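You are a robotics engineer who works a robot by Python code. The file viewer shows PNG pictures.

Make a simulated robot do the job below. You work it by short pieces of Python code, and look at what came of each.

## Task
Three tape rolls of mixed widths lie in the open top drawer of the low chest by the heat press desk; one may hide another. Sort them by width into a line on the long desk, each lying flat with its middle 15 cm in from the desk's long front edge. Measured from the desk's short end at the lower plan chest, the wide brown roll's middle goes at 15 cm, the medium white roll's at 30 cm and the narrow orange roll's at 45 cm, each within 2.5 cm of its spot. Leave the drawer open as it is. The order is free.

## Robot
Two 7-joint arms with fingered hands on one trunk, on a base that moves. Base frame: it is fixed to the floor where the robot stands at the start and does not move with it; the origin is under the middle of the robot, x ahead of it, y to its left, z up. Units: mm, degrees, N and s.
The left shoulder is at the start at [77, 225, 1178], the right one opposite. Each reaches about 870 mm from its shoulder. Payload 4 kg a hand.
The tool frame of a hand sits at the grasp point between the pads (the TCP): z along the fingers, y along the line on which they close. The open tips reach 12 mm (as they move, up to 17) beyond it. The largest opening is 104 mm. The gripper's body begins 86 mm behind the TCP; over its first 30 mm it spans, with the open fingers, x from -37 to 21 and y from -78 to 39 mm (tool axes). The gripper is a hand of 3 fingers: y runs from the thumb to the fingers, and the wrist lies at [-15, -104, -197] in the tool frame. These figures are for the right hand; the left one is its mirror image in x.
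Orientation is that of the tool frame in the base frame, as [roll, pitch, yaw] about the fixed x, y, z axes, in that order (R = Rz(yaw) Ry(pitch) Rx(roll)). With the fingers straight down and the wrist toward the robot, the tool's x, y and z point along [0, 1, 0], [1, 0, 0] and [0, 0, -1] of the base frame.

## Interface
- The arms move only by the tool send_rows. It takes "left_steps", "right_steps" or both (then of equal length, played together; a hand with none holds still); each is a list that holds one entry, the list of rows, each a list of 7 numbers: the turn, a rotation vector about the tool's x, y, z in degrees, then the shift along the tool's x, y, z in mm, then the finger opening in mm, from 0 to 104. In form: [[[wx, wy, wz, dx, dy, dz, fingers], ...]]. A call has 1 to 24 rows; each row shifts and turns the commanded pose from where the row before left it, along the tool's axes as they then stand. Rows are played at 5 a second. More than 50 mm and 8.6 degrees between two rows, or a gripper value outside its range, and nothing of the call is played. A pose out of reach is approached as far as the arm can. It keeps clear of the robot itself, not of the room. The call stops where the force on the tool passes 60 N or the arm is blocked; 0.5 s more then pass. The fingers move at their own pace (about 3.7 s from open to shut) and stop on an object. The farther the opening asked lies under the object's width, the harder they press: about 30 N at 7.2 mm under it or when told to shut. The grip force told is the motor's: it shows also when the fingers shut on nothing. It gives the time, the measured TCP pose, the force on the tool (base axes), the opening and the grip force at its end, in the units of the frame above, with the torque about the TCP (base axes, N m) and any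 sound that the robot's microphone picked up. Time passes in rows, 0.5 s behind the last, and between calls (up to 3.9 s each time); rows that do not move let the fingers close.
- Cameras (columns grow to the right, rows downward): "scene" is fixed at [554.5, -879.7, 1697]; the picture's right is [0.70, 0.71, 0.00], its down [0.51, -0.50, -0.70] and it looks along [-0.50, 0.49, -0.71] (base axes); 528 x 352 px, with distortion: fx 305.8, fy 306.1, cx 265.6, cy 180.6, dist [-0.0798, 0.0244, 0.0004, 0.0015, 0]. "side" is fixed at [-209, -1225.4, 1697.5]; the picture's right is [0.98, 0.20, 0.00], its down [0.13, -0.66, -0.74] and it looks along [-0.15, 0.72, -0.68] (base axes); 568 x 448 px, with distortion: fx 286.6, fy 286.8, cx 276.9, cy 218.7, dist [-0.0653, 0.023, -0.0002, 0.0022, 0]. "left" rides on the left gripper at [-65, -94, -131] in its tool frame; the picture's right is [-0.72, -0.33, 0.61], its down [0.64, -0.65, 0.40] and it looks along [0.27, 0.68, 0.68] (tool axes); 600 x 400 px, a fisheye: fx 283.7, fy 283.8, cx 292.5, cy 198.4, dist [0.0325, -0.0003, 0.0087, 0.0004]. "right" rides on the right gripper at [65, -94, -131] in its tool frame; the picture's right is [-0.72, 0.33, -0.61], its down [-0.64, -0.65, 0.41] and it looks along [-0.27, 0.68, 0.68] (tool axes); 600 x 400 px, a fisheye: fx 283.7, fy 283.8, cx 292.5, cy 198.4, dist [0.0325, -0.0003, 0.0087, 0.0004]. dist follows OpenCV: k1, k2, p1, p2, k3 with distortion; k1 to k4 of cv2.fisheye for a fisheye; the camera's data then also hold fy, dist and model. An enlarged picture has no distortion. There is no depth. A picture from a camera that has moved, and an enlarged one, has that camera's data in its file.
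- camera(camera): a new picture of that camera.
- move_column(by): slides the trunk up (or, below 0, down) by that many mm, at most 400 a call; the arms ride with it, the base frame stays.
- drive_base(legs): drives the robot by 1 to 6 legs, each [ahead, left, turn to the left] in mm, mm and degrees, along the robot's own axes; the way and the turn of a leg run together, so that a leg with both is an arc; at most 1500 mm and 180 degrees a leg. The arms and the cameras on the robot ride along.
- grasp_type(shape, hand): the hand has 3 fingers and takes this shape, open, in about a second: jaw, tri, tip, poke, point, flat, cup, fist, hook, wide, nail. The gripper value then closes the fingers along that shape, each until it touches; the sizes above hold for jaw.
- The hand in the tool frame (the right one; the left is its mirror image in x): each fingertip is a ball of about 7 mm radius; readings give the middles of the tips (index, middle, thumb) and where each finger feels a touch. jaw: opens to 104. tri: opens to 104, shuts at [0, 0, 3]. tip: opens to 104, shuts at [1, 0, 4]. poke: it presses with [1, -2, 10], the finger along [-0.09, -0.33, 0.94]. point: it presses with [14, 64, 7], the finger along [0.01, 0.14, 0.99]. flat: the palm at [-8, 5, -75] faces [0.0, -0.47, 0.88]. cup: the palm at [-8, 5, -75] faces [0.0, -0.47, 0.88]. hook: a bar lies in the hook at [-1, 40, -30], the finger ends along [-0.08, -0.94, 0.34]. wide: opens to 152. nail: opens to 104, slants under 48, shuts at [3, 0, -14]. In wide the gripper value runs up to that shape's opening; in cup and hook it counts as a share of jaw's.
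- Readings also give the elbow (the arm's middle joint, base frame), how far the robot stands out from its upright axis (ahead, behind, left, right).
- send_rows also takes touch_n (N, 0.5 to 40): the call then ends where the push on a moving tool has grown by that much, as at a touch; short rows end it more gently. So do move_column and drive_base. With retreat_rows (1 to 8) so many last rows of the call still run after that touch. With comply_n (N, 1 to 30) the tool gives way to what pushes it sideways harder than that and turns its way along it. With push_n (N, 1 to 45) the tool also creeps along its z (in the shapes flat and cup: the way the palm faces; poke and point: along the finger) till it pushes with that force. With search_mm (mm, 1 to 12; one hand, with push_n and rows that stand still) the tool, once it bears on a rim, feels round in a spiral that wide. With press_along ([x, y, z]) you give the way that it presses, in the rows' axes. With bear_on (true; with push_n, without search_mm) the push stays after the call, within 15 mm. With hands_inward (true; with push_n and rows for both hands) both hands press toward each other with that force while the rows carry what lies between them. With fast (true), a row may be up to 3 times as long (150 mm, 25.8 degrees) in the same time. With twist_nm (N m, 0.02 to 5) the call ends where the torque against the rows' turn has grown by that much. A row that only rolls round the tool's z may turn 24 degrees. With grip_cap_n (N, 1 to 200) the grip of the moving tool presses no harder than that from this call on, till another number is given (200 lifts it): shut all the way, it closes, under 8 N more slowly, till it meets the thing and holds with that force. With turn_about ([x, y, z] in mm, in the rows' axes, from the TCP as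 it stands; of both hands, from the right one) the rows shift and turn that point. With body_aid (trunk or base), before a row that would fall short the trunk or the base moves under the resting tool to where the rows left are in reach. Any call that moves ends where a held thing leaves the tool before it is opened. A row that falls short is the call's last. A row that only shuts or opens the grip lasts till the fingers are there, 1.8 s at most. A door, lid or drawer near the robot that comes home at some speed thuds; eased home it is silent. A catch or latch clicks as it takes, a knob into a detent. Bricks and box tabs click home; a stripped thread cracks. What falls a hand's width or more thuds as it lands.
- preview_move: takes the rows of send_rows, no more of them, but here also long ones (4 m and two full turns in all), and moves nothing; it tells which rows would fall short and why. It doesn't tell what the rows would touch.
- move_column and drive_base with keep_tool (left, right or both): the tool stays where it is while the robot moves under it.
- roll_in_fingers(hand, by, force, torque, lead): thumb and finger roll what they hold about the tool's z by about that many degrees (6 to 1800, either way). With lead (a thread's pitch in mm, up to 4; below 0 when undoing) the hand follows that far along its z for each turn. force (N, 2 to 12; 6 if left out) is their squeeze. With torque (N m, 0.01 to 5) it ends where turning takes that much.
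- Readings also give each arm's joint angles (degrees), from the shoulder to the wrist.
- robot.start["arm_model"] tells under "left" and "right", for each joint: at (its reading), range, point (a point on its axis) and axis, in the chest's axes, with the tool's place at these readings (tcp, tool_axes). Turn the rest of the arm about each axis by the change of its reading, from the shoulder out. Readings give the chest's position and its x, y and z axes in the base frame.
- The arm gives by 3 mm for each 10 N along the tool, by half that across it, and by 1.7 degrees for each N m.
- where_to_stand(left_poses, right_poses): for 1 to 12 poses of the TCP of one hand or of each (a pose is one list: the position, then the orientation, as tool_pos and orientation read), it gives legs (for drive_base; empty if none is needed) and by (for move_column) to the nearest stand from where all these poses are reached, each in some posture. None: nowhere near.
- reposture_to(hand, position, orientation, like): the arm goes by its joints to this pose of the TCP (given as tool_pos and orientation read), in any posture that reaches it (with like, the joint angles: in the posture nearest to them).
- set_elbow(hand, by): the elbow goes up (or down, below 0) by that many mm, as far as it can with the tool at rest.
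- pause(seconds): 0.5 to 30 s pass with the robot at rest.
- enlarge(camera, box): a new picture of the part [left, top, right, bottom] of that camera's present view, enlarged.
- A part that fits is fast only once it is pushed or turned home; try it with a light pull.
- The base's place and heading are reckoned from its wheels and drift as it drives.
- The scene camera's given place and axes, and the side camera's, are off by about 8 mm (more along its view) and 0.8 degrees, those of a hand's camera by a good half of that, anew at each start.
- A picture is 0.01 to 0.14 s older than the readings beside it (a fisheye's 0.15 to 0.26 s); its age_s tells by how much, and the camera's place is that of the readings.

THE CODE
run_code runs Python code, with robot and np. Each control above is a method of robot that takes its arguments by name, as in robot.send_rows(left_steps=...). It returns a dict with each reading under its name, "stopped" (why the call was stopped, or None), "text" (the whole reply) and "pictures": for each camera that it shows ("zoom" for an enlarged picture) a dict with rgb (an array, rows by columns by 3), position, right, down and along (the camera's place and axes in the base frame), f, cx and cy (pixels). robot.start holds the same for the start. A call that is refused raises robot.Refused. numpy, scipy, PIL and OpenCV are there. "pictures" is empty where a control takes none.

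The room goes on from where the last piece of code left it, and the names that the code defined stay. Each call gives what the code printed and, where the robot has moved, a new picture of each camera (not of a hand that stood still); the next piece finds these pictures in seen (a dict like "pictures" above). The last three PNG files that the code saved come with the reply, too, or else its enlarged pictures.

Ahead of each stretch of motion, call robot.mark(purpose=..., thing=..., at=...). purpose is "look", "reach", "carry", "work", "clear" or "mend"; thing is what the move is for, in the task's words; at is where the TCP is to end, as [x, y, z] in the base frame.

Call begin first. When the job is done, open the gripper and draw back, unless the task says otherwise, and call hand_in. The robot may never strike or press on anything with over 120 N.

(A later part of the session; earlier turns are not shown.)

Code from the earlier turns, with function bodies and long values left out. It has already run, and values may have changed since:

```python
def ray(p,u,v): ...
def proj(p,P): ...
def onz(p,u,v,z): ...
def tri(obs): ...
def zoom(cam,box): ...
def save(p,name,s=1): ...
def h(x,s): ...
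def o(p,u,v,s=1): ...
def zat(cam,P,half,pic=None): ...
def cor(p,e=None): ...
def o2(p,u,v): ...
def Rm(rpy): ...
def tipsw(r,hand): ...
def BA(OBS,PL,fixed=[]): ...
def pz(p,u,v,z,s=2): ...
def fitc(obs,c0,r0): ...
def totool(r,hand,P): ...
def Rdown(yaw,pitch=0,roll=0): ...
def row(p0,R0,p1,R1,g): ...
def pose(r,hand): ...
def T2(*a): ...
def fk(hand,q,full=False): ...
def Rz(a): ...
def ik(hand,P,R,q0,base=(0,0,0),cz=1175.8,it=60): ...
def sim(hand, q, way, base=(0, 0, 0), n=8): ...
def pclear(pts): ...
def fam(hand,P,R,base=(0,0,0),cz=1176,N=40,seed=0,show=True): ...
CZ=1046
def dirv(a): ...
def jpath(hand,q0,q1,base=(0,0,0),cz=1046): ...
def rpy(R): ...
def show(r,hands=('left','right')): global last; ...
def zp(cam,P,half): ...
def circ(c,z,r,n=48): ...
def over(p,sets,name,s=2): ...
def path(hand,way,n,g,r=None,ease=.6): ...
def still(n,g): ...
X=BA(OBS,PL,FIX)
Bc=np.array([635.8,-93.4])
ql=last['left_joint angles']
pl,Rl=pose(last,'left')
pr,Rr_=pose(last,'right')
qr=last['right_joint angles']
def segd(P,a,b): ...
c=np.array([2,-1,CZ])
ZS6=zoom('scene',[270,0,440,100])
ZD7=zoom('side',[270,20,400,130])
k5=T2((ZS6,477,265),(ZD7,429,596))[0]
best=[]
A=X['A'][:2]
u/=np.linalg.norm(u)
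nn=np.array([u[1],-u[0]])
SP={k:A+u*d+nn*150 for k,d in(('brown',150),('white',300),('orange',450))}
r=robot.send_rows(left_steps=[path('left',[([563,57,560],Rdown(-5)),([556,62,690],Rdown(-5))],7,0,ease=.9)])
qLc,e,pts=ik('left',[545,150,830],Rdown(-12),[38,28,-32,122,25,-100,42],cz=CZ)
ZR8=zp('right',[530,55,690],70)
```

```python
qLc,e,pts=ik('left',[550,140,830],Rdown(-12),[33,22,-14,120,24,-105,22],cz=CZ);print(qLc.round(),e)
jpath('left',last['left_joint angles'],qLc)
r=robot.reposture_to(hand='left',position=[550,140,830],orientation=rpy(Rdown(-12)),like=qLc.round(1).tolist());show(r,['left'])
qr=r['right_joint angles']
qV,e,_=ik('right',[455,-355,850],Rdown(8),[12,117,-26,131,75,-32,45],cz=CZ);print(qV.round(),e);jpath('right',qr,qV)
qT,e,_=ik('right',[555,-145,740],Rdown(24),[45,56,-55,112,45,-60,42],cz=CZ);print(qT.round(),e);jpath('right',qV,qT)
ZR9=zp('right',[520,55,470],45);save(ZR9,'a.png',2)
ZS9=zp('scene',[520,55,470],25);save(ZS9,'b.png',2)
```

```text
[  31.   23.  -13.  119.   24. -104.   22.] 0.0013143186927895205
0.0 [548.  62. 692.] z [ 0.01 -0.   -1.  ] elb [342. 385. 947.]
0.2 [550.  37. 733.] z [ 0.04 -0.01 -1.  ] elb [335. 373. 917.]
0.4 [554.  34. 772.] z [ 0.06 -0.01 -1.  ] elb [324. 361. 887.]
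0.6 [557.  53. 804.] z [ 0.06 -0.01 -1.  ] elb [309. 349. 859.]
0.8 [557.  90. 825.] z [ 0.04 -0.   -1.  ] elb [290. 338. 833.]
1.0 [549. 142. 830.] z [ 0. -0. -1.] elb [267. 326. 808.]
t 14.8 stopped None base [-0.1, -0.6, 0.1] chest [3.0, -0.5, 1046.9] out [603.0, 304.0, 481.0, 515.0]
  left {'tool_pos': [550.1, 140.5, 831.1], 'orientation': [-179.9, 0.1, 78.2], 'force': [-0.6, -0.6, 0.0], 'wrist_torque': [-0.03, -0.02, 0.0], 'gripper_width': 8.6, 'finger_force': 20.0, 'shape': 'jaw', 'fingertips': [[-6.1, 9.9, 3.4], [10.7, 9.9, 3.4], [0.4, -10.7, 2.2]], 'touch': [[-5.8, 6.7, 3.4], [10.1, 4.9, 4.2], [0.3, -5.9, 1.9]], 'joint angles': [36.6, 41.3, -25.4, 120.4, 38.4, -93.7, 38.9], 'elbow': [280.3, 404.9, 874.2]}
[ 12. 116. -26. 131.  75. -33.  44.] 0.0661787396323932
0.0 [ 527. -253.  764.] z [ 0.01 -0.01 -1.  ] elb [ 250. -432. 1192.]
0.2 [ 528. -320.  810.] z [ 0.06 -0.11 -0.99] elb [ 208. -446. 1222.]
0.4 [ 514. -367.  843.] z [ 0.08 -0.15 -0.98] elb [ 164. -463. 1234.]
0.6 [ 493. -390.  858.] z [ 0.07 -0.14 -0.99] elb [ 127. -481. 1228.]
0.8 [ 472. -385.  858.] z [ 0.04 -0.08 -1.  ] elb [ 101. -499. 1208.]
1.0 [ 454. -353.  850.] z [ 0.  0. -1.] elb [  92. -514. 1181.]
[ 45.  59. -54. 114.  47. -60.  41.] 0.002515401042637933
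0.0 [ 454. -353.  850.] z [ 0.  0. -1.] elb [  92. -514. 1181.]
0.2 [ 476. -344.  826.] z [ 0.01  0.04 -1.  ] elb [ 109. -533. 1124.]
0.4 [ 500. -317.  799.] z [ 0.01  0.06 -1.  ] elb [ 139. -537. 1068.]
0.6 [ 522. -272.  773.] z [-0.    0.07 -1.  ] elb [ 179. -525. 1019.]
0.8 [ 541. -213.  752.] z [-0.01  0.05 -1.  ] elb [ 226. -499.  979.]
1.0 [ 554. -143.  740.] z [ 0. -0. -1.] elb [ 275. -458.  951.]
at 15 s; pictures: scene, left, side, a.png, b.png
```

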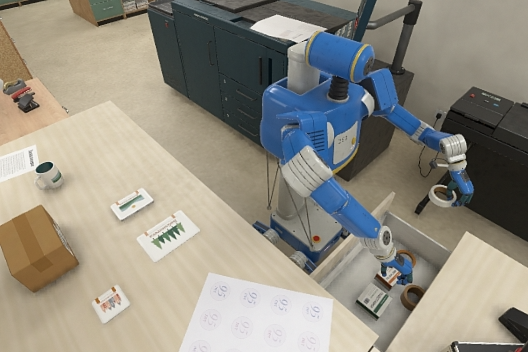

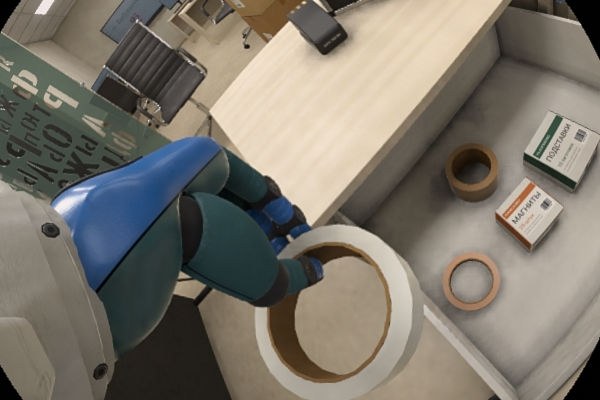

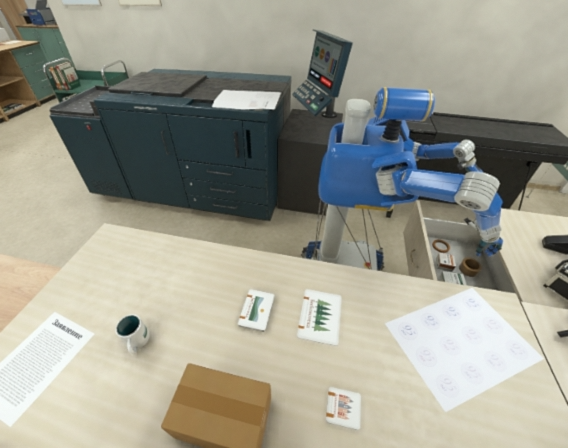

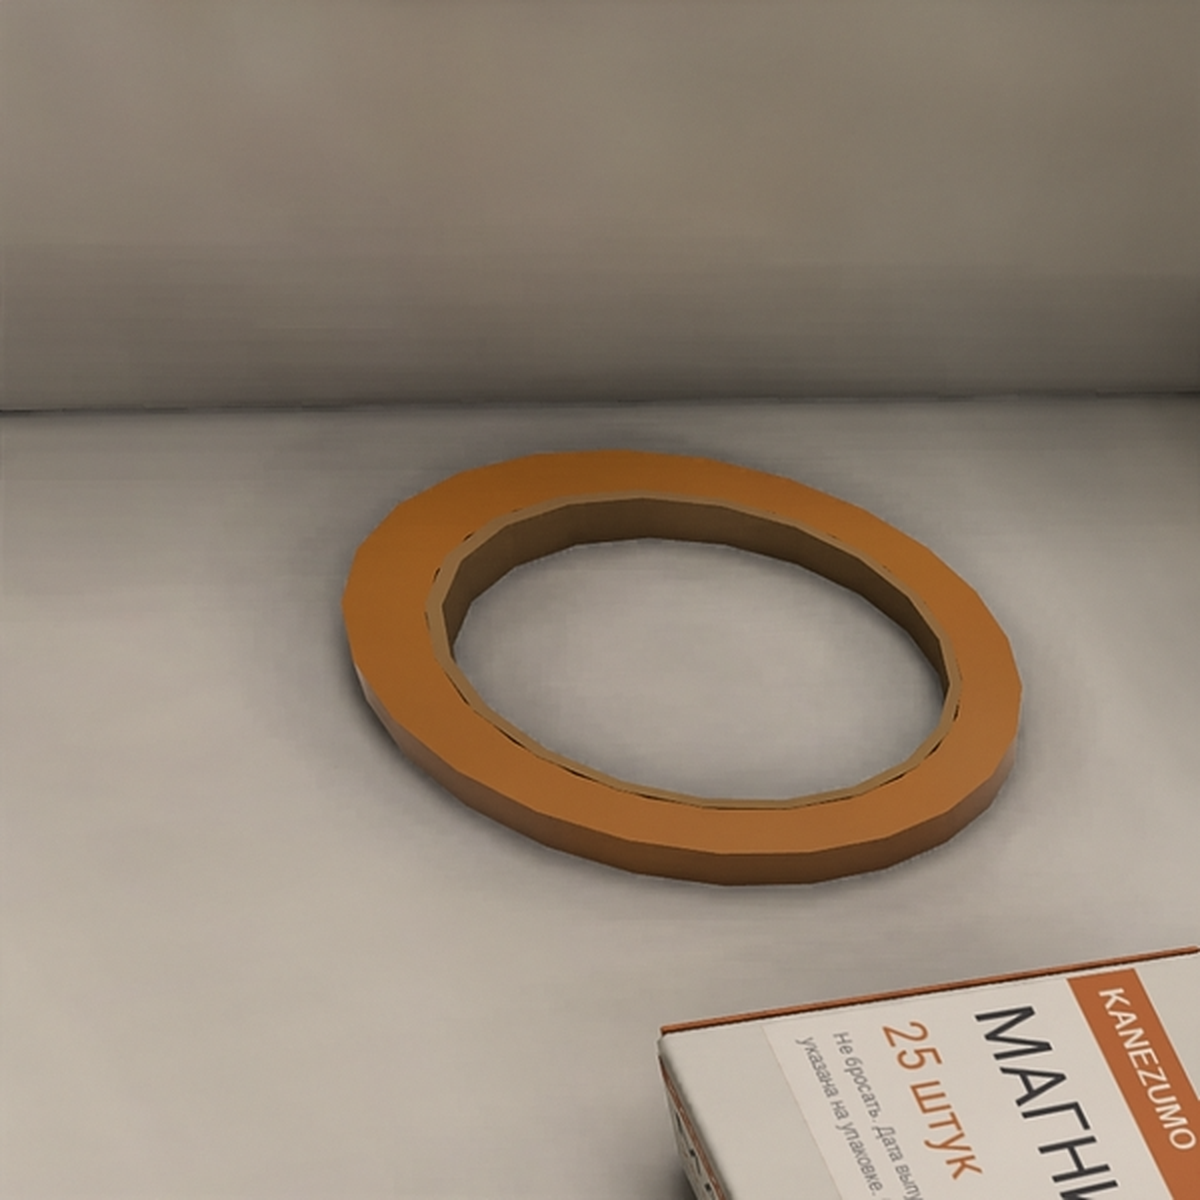

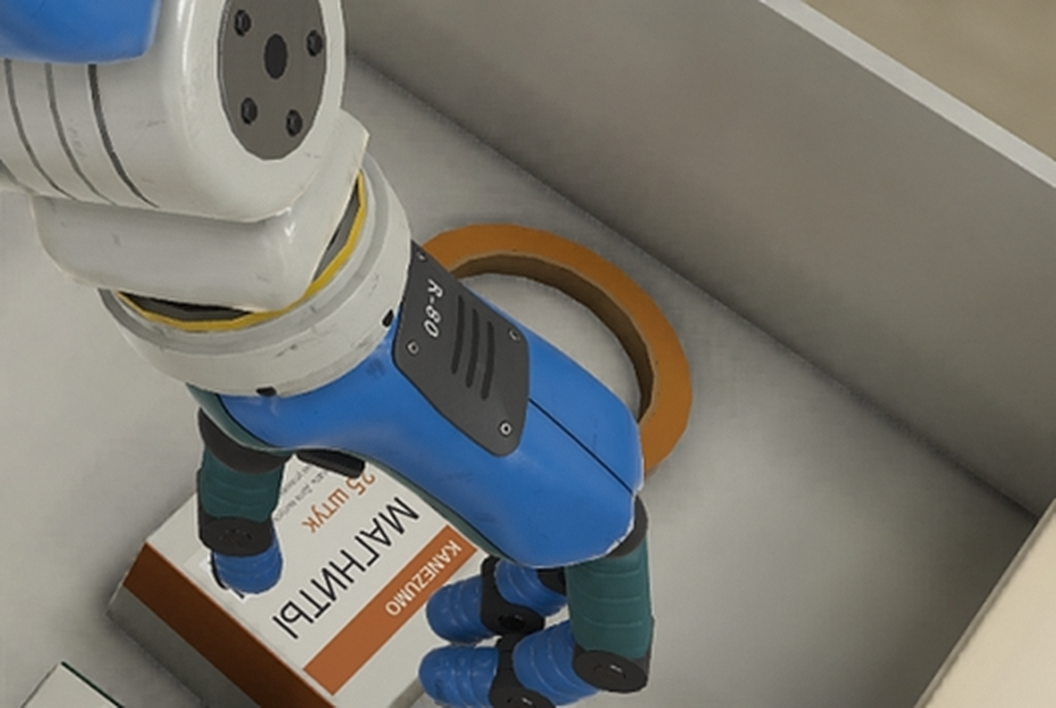

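```python
ZL9=zp('left',[520,55,470],45)
print('orange',fitc([(ZR9,[(341,604),(412,502),(600,450),(860,510),(1022,690),(940,820),(728,853),(470,780)]),(ZS9,[(490,223),(600,258),(692,390),(672,447)])],[520,56,473],48))
def family(hand,P,R,like,cz=CZ,base=(0,0,0),N=40,sd=30):
    rs=np.random.RandomState(1);out=[]
    for i in range(N):
        q,e,pts=ik(hand,P,R,np.array(like)+rs.randn(7)*sd,base,cz)
        if e<1 and all(np.abs(q-a).max()>8 for a in out): out.append(q)
    return sorted(out,key=lambda q:np.linalg.norm(q-like))
def chk(q0,qs):
    for q in qs:
        PP=np.array([fk('right',np.array(q0)*(1-s)+q*s)[0]+c for s in np.linspace(0,1,30)]);m=PP[:,1]<-385
        print(q.round(),'dev',segd(PP,PP[0],PP[-1]).max().round(),'z by desk',PP[m,2].min().round() if m.any() else None,'maxx',PP[:,0].max().round(),'minz',PP[:,2].min().round())
chk(qr,family('right',[455,-355,850],Rdown(8),qV))
```

```text
orange (array([521.1,  55.7, 473.8,  47.8]), np.float64(0.7))
[ 14. 116. -28. 131.  75. -33.  44.] dev 60.0 z by desk 855.0 maxx 532.0 minz 764.0
[ 25. 114. -38. 131.  74. -35.  43.] dev 70.0 z by desk 855.0 maxx 533.0 minz 764.0
[ -5. 124. -13. 129.  76. -25.  48.] dev 38.0 z by desk None maxx 529.0 minz 764.0
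[ 38. 114. -51. 132.  74. -36.  43.] dev 85.0 z by desk 855.0 maxx 534.0 minz 764.0
[-13. 137. -11. 129.  71. -12.  60.] dev 15.0 z by desk None maxx 529.0 minz 764.0
[-15. 141. -12. 129.  64.  -8.  69.] dev 9.0 z by desk None maxx 529.0 minz 764.0
[-16.  96.  12. 129.  72. -52.  35.] dev 65.0 z by desk 854.0 maxx 536.0 minz 764.0
[ 57. 113. -70. 133.  72. -37.  42.] dev 108.0 z by desk 853.0 maxx 536.0 minz 764.0
[ -8.  82.  11. 129.  69. -65.  30.] dev 85.0 z by desk 854.0 maxx 542.0 minz 764.0
[-32. 105.  23. 128.  74. -43.  39.] dev 44.0 z by desk None maxx 532.0 minz 764.0
[-17. 145. -12. 129.  44.  -5.  91.] dev 6.0 z by desk None maxx 529.0 minz 764.0
[ 68. 113. -81. 133.  72. -37.  42.] dev 121.0 z by desk 851.0 maxx 537.0 minz 764.0
[-54. 108.  43. 126.  74. -40.  40.] dev 26.0 z by desk None maxx 529.0 minz 764.0
[-18. 147. -13. 129.  17.  -3. 119.] dev 7.0 z by desk None maxx 529.0 minz 764.0
at 15 s; pictures: 065_zoom.png
```

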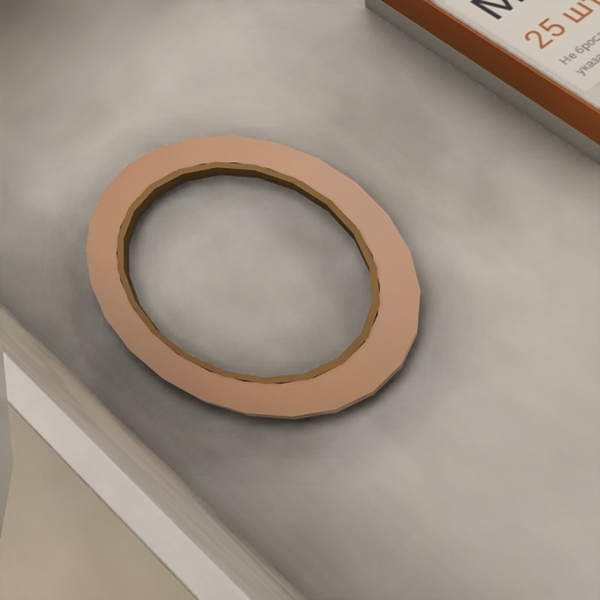

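```python
Oc=np.array([521.1,55.7])
YB=24;gB=np.r_[Bc-42*dirv(YB),494]
for V,y in (([460,-290,850],12),([470,-250,850],15),([480,-210,860],18)):
    print(V);qs=family('right',V,Rdown(y),[25,75,-25,128,58,-68,35],sd=22);chk(qr,qs)
    for q in qs[:3]: sim('right',q,[(V,Rdown(y),CZ),([570,-130,660],Rdown(YB),CZ),(gB,Rdown(YB),CZ)],n=14)
```

```text
[460, -290, 850]
[  9.  83.  -6. 134.  65. -67.  39.] dev 130.0 z by desk 857.0 maxx 539.0 minz 764.0
[ 12.  91. -13. 134.  67. -59.  43.] dev 120.0 z by desk 857.0 maxx 538.0 minz 764.0
[  8.  74.  -1. 134.  63. -74.  35.] dev 144.0 z by desk 856.0 maxx 542.0 minz 764.0
[ 20.  98. -24. 135.  67. -53.  46.] dev 117.0 z by desk 861.0 maxx 536.0 minz 764.0
[  8.  65.   3. 134.  59. -83.  30.] dev 160.0 z by desk 851.0 maxx 544.0 minz 764.0
[ 31. 102. -36. 135.  67. -49.  48.] dev 122.0 z by desk 860.0 maxx 536.0 minz 764.0
[ 38. 103. -44. 136.  67. -47.  49.] dev 128.0 z by desk 859.0 maxx 536.0 minz 764.0
[  9.  56.   6. 134.  56. -90.  25.] dev 175.0 z by desk 849.0 maxx 546.0 minz 764.0
[ 11.  45.  10. 134.  51. -99.  19.] dev 196.0 z by desk 844.0 maxx 549.0 minz 764.0
[-28. 129.  13. 131.  67. -26.  62.] dev 21.0 z by desk None maxx 529.0 minz 764.0
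[-24. 138.   6. 132.  62. -18.  73.] dev 11.0 z by desk None maxx 529.0 minz 764.0
right [ 570 -130  660] cz 1046 q [ 31.  44. -44. 103.  36. -60.  29.] err 0 elb [ 253. -413.  857.] wr [ 481. -186.  857.] panel 161
right [ 597. -110.  494.] cz 1046 q [ 31.  28. -51.  69.  30. -37.  23.] err 0 elb [ 261. -335.  809.] wr [ 508. -167.  691.] panel 67
right [ 570 -130  660] cz 1046 q [ 34.  46. -47. 103.  37. -58.  32.] err 0 elb [ 260. -419.  869.] wr [ 481. -186.  857.] panel 169
right [ 597. -110.  494.] cz 1046 q [ 33.  29. -55.  69.  30. -36.  26.] err 0 elb [ 267. -339.  816.] wr [ 508. -167.  691.] panel 72
right [ 570 -130  660] cz 1046 q [ 29.  41. -40. 103.  35. -62.  26.] err 0 elb [ 245. -405.  842.] wr [ 481. -186.  857.] panel 151
right [ 597. -110.  494.] cz 1046 q [ 29.  26. -47.  69.  29. -38.  19.] err 0 elb [ 253. -329.  801.] wr [ 508. -167.  691.] panel 61
[470, -250, 850]
[ 24.  82. -21. 135.  63. -67.  43.] dev 172.0 z by desk 858.0 maxx 541.0 minz 764.0
[ 19.  74. -13. 134.  61. -75.  39.] dev 182.0 z by desk 854.0 maxx 542.0 minz 764.0
[ 30.  88. -29. 135.  64. -62.  46.] dev 168.0 z by desk 857.0 maxx 540.0 minz 764.0
[ 16.  62.  -6. 134.  57. -85.  32.] dev 200.0 z by desk 848.0 maxx 544.0 minz 764.0
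[ 38.  92. -39. 135.  64. -57.  49.] dev 168.0 z by desk 859.0 maxx 539.0 minz 764.0
[ 16.  53.  -1. 134.  53. -92.  27.] dev 216.0 z by desk 842.0 maxx 546.0 minz 764.0
[ 47.  95. -50. 136.  64. -54.  51.] dev 173.0 z by desk 855.0 maxx 539.0 minz 764.0
[  16.   44.    2.  134.   49. -100.   21.] dev 233.0 z by desk 838.0 maxx 548.0 minz 764.0
[-31. 142.  16. 131.  59. -19.  78.] dev 6.0 z by desk None maxx 529.0 minz 764.0
right [ 570 -130  660] cz 1046 q [ 34.  46. -48. 103.  37. -58.  33.] err 0 elb [ 261. -420.  871.] wr [ 481. -186.  857.] panel 170
right [ 597. -110.  494.] cz 1046 q [ 33.  29. -55.  69.  30. -36.  26.] err 0 elb [ 268. -340.  817.] wr [ 508. -167.  691.] panel 73
right [ 570 -130  660] cz 1046 q [ 31.  43. -43. 103.  36. -61.  28.] err 0 elb [ 251. -411.  852.] wr [ 481. -186.  857.] panel 158
right [ 597. -110.  494.] cz 1046 q [ 30.  27. -50.  69.  29. -37.  22.] err 0 elb [ 259. -333.  807.] wr [ 508. -167.  691.] panel 65
right [ 570 -130  660] cz 1046 q [ 37.  48. -53. 103.  38. -56.  36.] err 0 elb [ 270. -427.  888.] wr [ 481. -186.  857.] panel 180
right [ 597. -110.  494.] cz 1046 q [ 35.  31. -60.  69.  31. -34.  31.] err 0 elb [ 277. -344.  826.] wr [ 508. -167.  691.] panel 80
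[480, -210, 860]
[ 33.  74. -26. 134.  61. -74.  43.] dev 205.0 z by desk 854.0 maxx 544.0 minz 764.0
[ 39.  80. -34. 134.  63. -68.  47.] dev 200.0 z by desk 861.0 maxx 543.0 minz 764.0
[ 27.  63. -16. 133.  57. -85.  37.] dev 220.0 z by desk 851.0 maxx 546.0 minz 764.0
[ 46.  84. -43. 135.  64. -64.  49.] dev 200.0 z by desk 862.0 maxx 542.0 minz 764.0
[ 23.  49.  -7. 133.  51. -96.  29.] dev 243.0 z by desk 840.0 maxx 548.0 minz 764.0
[-34. 147.  23. 129.  64. -19.  78.] dev 8.0 z by desk None maxx 529.0 minz 764.0
right [ 570 -130  660] cz 1046 q [ 34.  46. -49. 103.  37. -58.  33.] err 0 elb [ 262. -421.  874.] wr [ 481. -186.  857.] panel 171
right [ 597. -110.  494.] cz 1046 q [ 33.  29. -56.  69.  30. -36.  27.] err 0 elb [ 269. -341.  818.] wr [ 508. -167.  691.] panel 74
right [ 570 -130  660] cz 1046 q [ 38.  49. -54. 103.  38. -55.  38.] err 0 elb [ 273. -429.  895.] wr [ 481. -186.  857.] panel 183
right [ 597. -110.  494.] cz 1046 q [ 36.  31. -61.  69.  31. -34.  32.] err 0 elb [ 280. -346.  830.] wr [ 508. -167.  691.] panel 82
right [ 570 -130  660] cz 1046 q [ 29.  41. -39. 103.  35. -62.  26.] err 0 elb [ 244. -403.  841.] wr [ 481. -186.  857.] panel 150
right [ 597. -110.  494.] cz 1046 q [ 29.  26. -47.  69.  29. -38.  19.] err 0 elb [ 253. -328.  800.] wr [ 508. -167.  691.] panel 61
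at 15 s; pictures: none, as the robot has not moved
```

```python
robot.mark(purpose='mend',thing='wide brown roll',at=[468,-262,850])
r=robot.reposture_to(hand='right',position=[468,-262,850],orientation=rpy(Rdown(15)),like=[32,90,-32,134,65,-60,47]);show(r,['right'])
pr,Rr_=pose(r,'right')
sim('right',r['right_joint angles'],[(pr,Rr_,CZ),([570,-130,660],Rdown(YB),CZ),(gB,Rdown(YB),CZ)],n=14)
```

```text
t 18.3 stopped None base [-0.1, -0.6, 0.1] chest [3.0, -0.7, 1046.2] out [603.0, 304.0, 480.0, 608.0]
  right {'tool_pos': [468.6, -261.6, 850.1], 'orientation': [-179.8, 0.0, 105.1], 'force': [0.1, 0.2, -0.2], 'wrist_torque': [0.02, 0.03, 0.01], 'gripper_width': 33.5, 'finger_force': 0.1, 'shape': 'jaw', 'fingertips': [[6.6, 24.0, 3.4], [-11.5, 24.1, 3.8], [0.9, -25.0, 3.1]], 'joint angles': [29.7, 92.4, -30.0, 135.1, 66.4, -57.7, 45.5], 'elbow': [148.8, -539.4, 1069.5]}
right [ 570 -130  660] cz 1046 q [ 38.  49. -54. 103.  38. -55.  37.] err 0 elb [ 271. -428.  891.] wr [ 481. -186.  857.] panel 181
right [ 597. -110.  494.] cz 1046 q [ 36.  31. -61.  69.  31. -34.  31.] err 0 elb [ 278. -345.  828.] wr [ 508. -167.  691.] panel 81
at 18 s; pictures: scene, right, side
```

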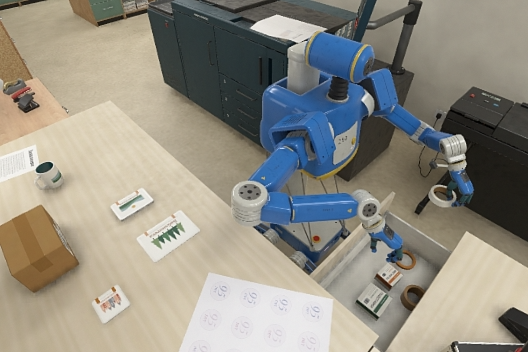

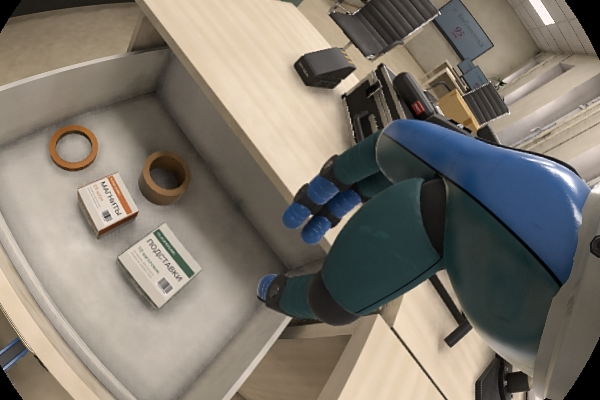

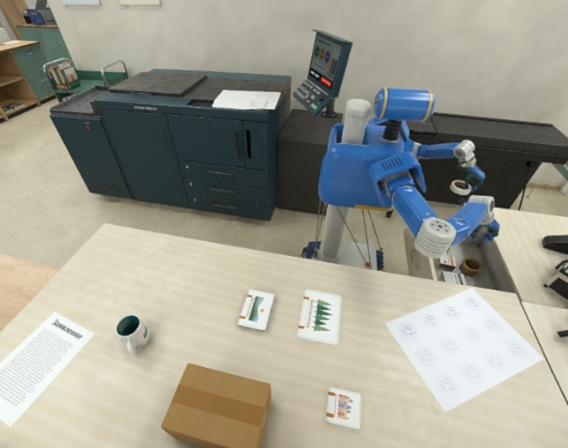

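```python
rr=path('right',[([530,-175,765],Rdown(21)),([570,-125,640],Rdown(YB)),([gB[0],gB[1],540],Rdown(YB))],11,30)
pv=robot.preview_move(right_steps=[rr]);print(pv['text'])
if 'every row' in pv['text']:
    robot.mark(purpose='reach',thing='wide brown roll',at=gB.round().tolist())
    r=robot.send_rows(right_steps=[rr]);show(r,['right'])
    tw=tipsw(r,'right');dn=tw.copy();dn[:,2]=509
    ZR10=zp('right',[610,-105,510],130);over(ZR10,[circ(Bc,509.2,48),tw,dn,[X[k] for k in('M1','M2','G1')]],'a.png')
    ZL10=zp('left',[600,-110,520],40);over(ZL10,[circ(Bc,509.2,48),tw,dn],'b.png',1.5)
```

```text
every row is in reach
right fingertips at the last pose, as now bent (base frame): [[618.0, -96.0, 537.0], [625.0, -111.0, 537.0], [575.0, -121.0, 537.0]]
t 21.2 stopped None base [-0.1, -0.6, 0.1] chest [2.2, -0.7, 1045.4] out [662.0, 304.0, 481.0, 446.0]
  right {'tool_pos': [599.0, -110.9, 540.2], 'orientation': [-179.8, 0.0, 113.7], 'force': [-0.2, -0.5, -0.1], 'wrist_torque': [-0.02, -0.02, 0.04], 'gripper_width': 29.9, 'finger_force': 0.1, 'shape': 'jaw', 'fingertips': [[6.2, 21.8, 3.6], [-11.5, 22.0, 3.6], [0.2, -22.0, 3.4]], 'joint angles': [36.4, 35.5, -58.6, 79.8, 31.2, -41.7, 33.6], 'elbow': [279.2, -366.4, 843.1], "joints allow a turn about the tool's z of": [120.0, -20.0]}
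at 21 s; pictures: scene, right, side, a.png, b.png
```

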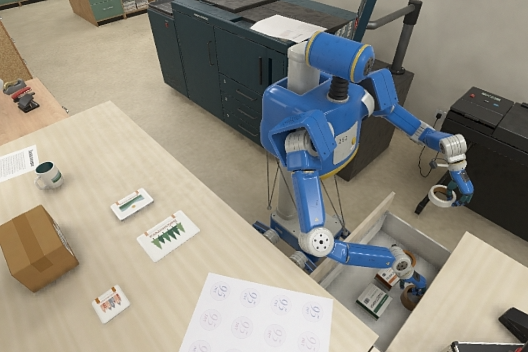

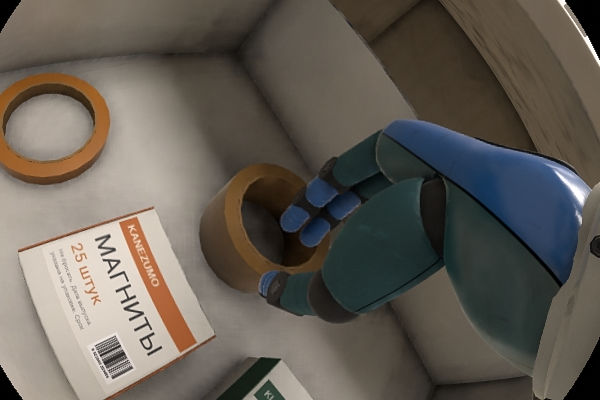

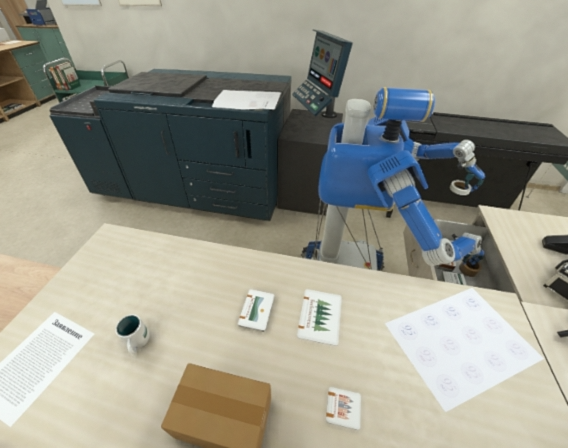

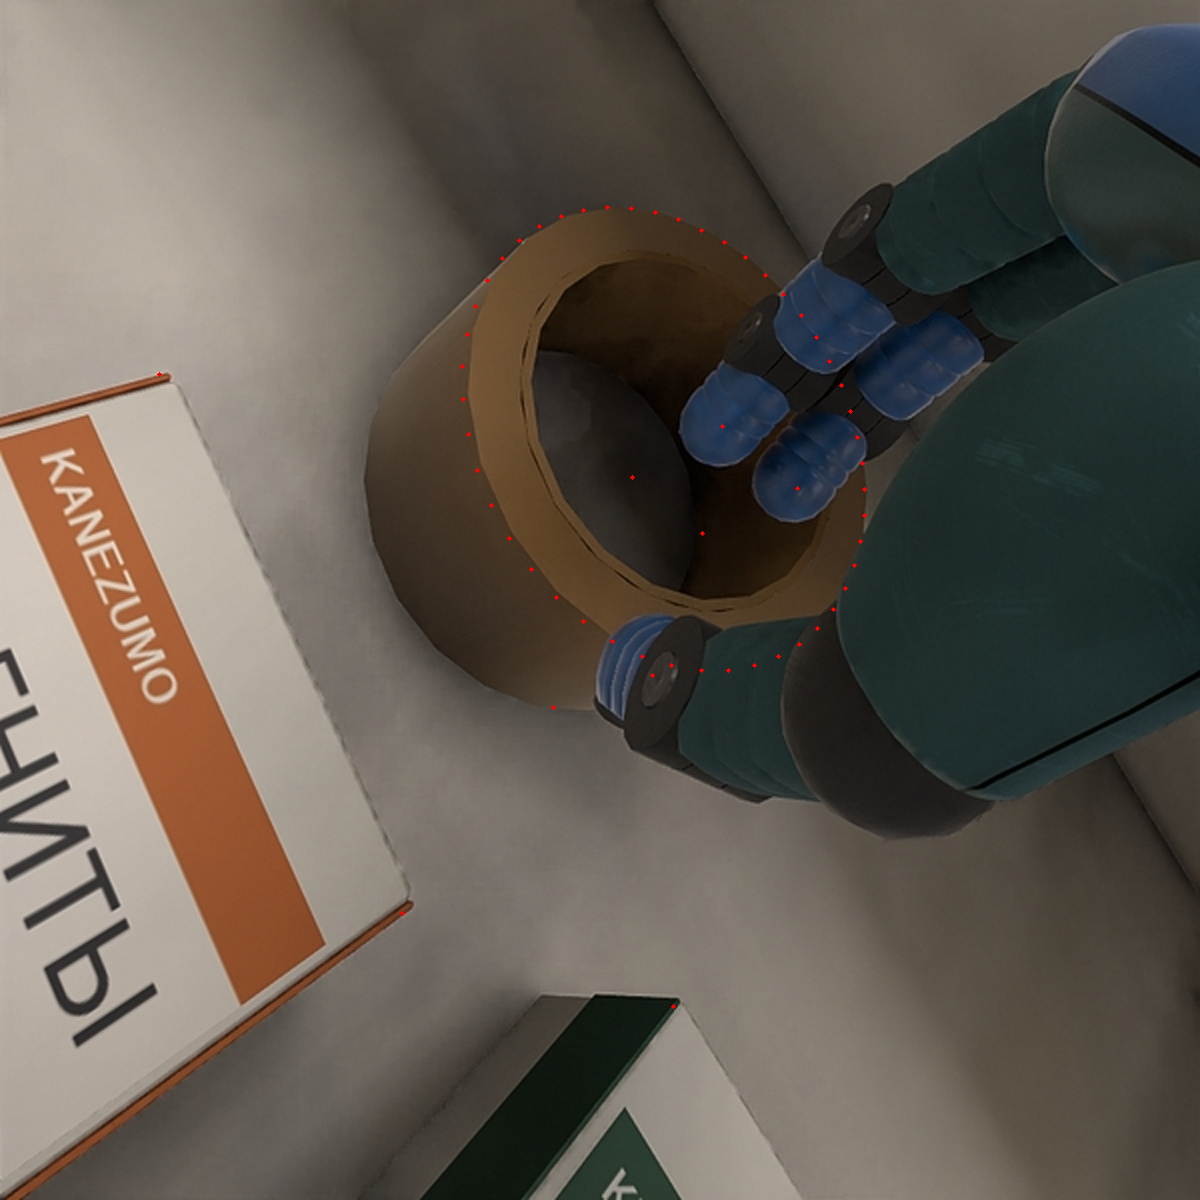

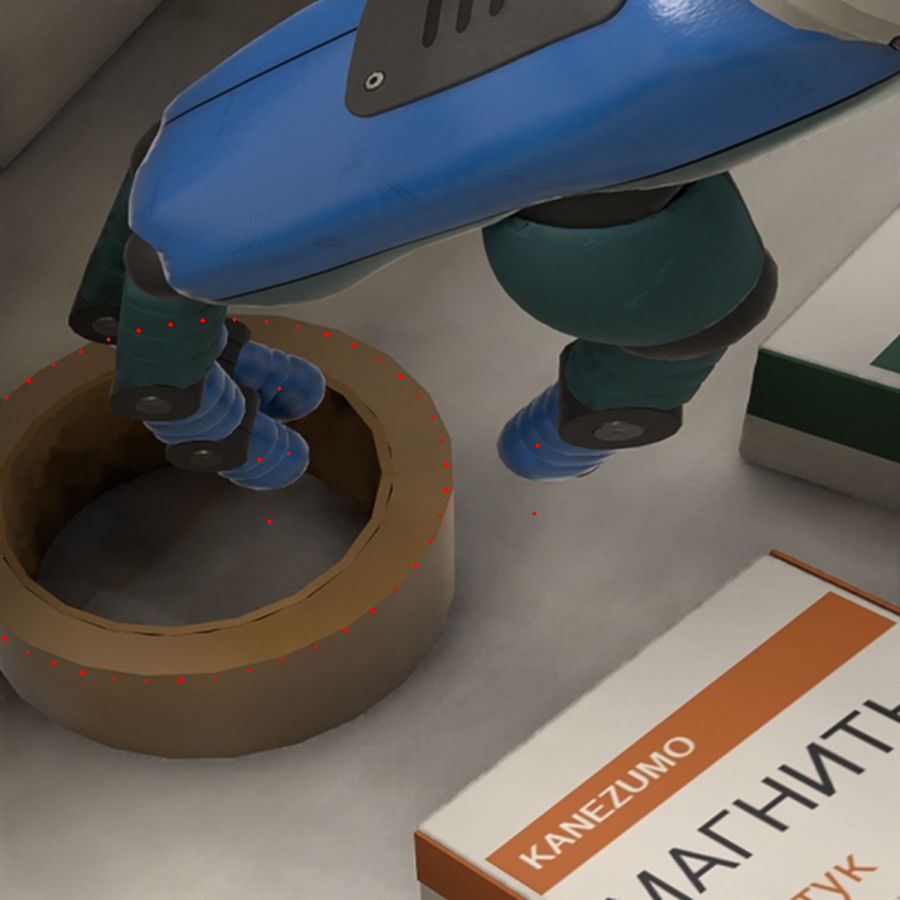

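```python
rows=path('right',[([598.5,-110.3,492],Rdown(YB))],4,[30,30,30,26])+still(3,0)
r=robot.send_rows(right_steps=[rows],grip_cap_n=28);show(r,['right'])
ZL11=zp('left',[600,-110,500],40);over(ZL11,[circ(Bc,509.2,48)],'b.png',1.5)
pr,Rr_=pose(r,'right');gBr=r
for P,y in (([500,-130,840],20),([520,-110,840],15)):
    sim('right',r['right_joint angles'],[(pr,Rr_,CZ),([595,-112,555],Rdown(YB),CZ),([520,-125,660],Rdown(YB),CZ),(P,Rdown(y),CZ)],n=14)
```

```text
t 24.4 stopped None base [-0.1, -0.6, 0.1] chest [2.3, -0.6, 1045.4] out [652.0, 304.0, 481.0, 426.0]
  right {'tool_pos': [598.2, -112.1, 493.2], 'orientation': [179.5, -0.2, 114.3], 'force': [-0.6, -0.1, 0.2], 'mean force': [-0.01, 0.04, 0.38], 'wrist_torque': [0.07, -0.05, 0.04], 'gripper_width': 7.7, 'finger_force': 28.5, 'shape': 'jaw', 'fingertips': [[5.1, 8.8, 4.2], [-10.1, 10.1, 4.5], [-1.4, -12.5, 1.4]], 'touch': [[5.2, 4.3, 4.3], [-12.4, 5.9, 4.4], [-0.7, -9.1, 1.8]], 'joint angles': [34.9, 31.2, -59.9, 70.0, 30.2, -33.9, 31.1], 'elbow': [274.3, -347.5, 827.3], "joints allow a turn about the tool's z of": [100.0, -10.0]}
right [ 595 -112  555] cz 1046 q [ 36.  37. -58.  82.  32. -43.  33.] err 0 elb [ 278. -375.  847.] wr [ 506. -168.  752.] panel 115
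right [ 520 -125  660] cz 1046 q [ 32.  51. -53. 113.  32. -59.  42.] err 0 elb [ 245. -442.  882.] wr [ 431. -181.  857.] panel 172
right [ 500 -130  840] cz 1046 q [ 45.  60. -40. 130.  51. -81.  49.] err 0 elb [ 276. -463.  961.] wr [ 407. -180. 1037.] panel 269
right [ 595 -112  555] cz 1046 q [ 36.  37. -58.  82.  32. -43.  33.] err 0 elb [ 278. -375.  847.] wr [ 506. -168.  752.] panel 115
right [ 520 -125  660] cz 1046 q [ 32.  51. -53. 113.  32. -59.  42.] err 0 elb [ 245. -442.  882.] wr [ 431. -181.  857.] panel 172
right [ 520 -110  840] cz 1046 q [ 48.  53. -41. 126.  47. -86.  53.] err 0 elb [ 301. -435.  947.] wr [ 423. -152. 1037.] panel 252
at 24 s; pictures: scene, right, side, b.png
```

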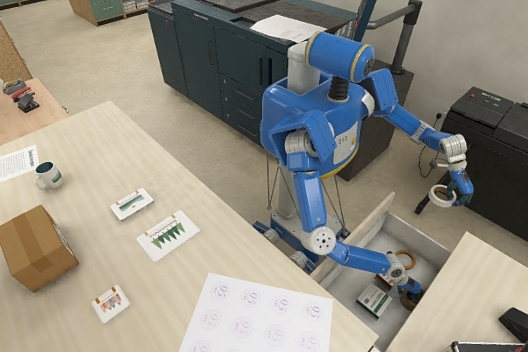

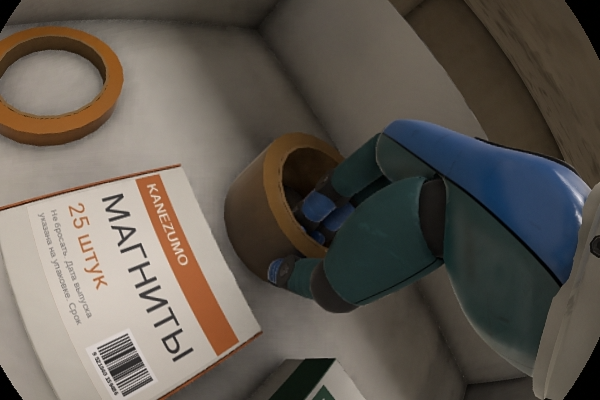

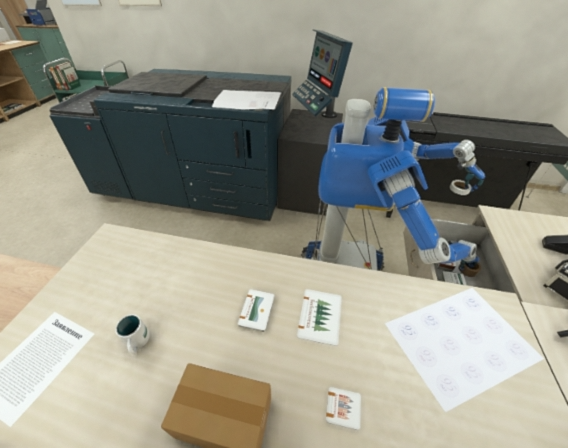

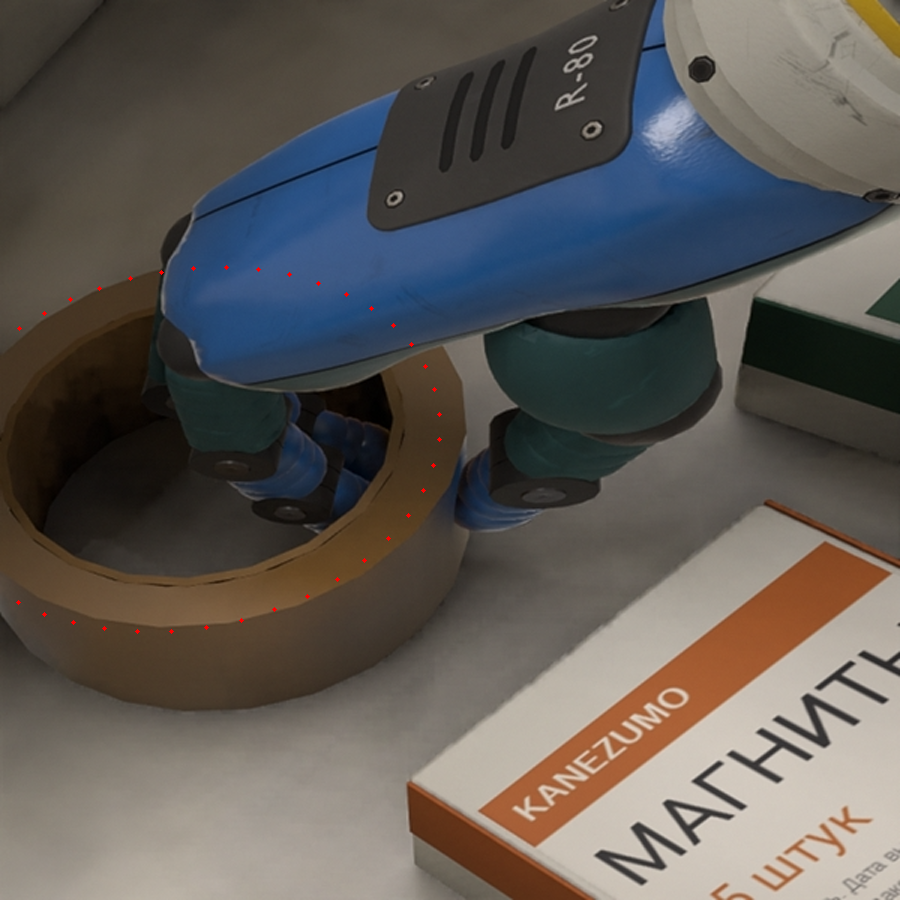

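```python
AH=582
cL=np.r_[np.array([AH,15])+42*dirv(-22),835];cR=np.r_[np.array([AH,-135])-41*dirv(22),850]
pl,Rl=pose(last,'left')
sim('left',last['left_joint angles'],[(pl,Rl,CZ),(cL,Rdown(-22),CZ),(cL-[0,0,70],Rdown(-22),CZ)])
rr=path('right',[([596,-113,550],Rdown(YB)),([535,-132,645],Rdown(YB)),([530,-143,750],Rdown(23)),(cR,Rdown(22))],14,0,ease=.8)
lr=still(6,0)+path('left',[(cL,Rdown(-22))],8,0)
pv=robot.preview_move(left_steps=[lr],right_steps=[rr]);print(pv['text'])
if 'every row' in pv['text']:
    robot.mark(purpose='carry',thing='wide brown roll',at=[-1115,-516,782])
    r=robot.send_rows(left_steps=[lr],right_steps=[rr]);show(r)
```

```text
left [621.  -1. 835.] cz 1046 q [ 54.  24. -37.  95.  36. -87.  33.] err 0 elb [360. 291. 901.] wr [ 530.   52. 1032.] panel 205
left [621.  -1. 765.] cz 1046 q [ 48.  23. -40.  93.  31. -79.  33.] err 0 elb [340. 295. 870.] wr [530.  52. 962.] panel 174
every row is in reach
left fingertips at the last pose, as now bent (base frame): [[627.0, -10.0, 831.0], [633.0, 4.0, 831.0], [610.0, 3.0, 832.0]]
right fingertips at the last pose, as now bent (base frame): [[551.0, -139.0, 845.0], [557.0, -152.0, 845.0], [532.0, -152.0, 847.0]]
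t 28.5 stopped None base [-0.1, -0.6, 0.1] chest [3.0, -0.7, 1046.1] out [673.0, 304.0, 365.0, 540.0]
  left {'tool_pos': [619.5, -2.1, 832.9], 'orientation': [179.7, -0.1, 67.9], 'force': [-0.3, -0.7, -0.7], 'wrist_torque': [-0.02, -0.04, -0.02], 'gripper_width': 7.9, 'finger_force': 19.8, 'shape': 'jaw', 'fingertips': [[-4.5, 9.5, 3.0], [11.1, 9.9, 2.9], [1.2, -10.6, 2.3]], 'touch': [[-4.5, 5.7, 3.8], [9.9, 4.7, 4.2], [0.1, -5.6, 2.1]], 'joint angles': [53.5, 24.0, -36.3, 96.7, 35.2, -87.0, 33.2], 'elbow': [356.6, 293.4, 897.7], "joints allow a turn about the tool's z of": [120.0, -130.0]}
  right {'tool_pos': [545.7, -146.8, 849.3], 'orientation': [-180.0, 0.1, 112.2], 'force': [0.3, 0.8, -1.1], 'wrist_torque': [-0.03, 0.05, 0.0], 'gripper_width': 6.9, 'finger_force': 27.7, 'shape': 'jaw', 'fingertips': [[6.4, 10.2, 3.8], [-10.4, 9.2, 4.2], [1.7, -13.0, 2.3]], 'touch': [[7.5, 5.7, 4.5], [-13.0, 6.4, 2.7], [0.7, -9.3, 3.4]], 'joint angles': [48.8, 61.4, -40.6, 121.5, 57.0, -75.3, 41.4], 'elbow': [282.6, -467.0, 977.9], "joints allow a turn about the tool's z of": [130.0, -200.0]}
at 29 s; pictures: scene, right, left, side
```

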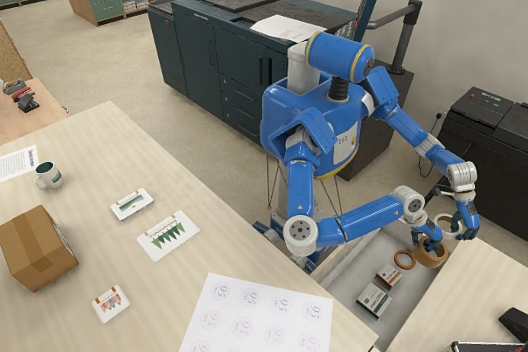

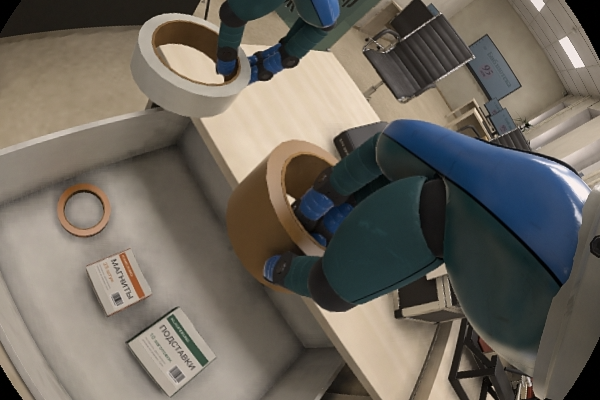

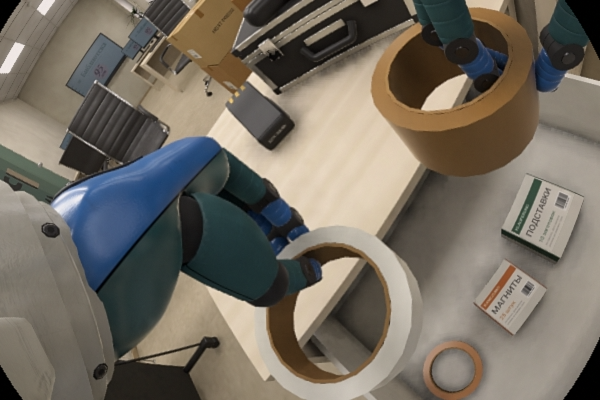

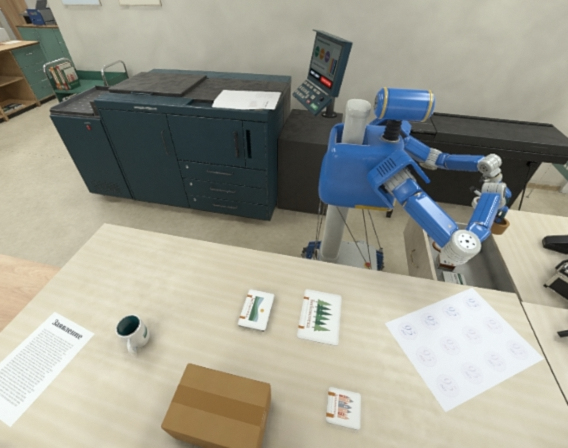

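```python
cW=[582,15,842];cB=[582,-135,866]
ZR12=zp('right',[582,-40,850],135);ZL12=zp('left',[582,-135,850],110);ZL13=zp('left',cW,100)
s2=[circ(cW,842,48),circ(cB,866,48)]
over(ZR12,s2,'a.png');over(ZL12,s2,'b.png');over(ZL13,s2,'c.png')
r_carry=last
ZS12=zp('scene',[420,-300,1030],60);ZD12=zp('side',[420,-300,1030],55)
```

```text
at 29 s; pictures: a.png, b.png, c.png
```

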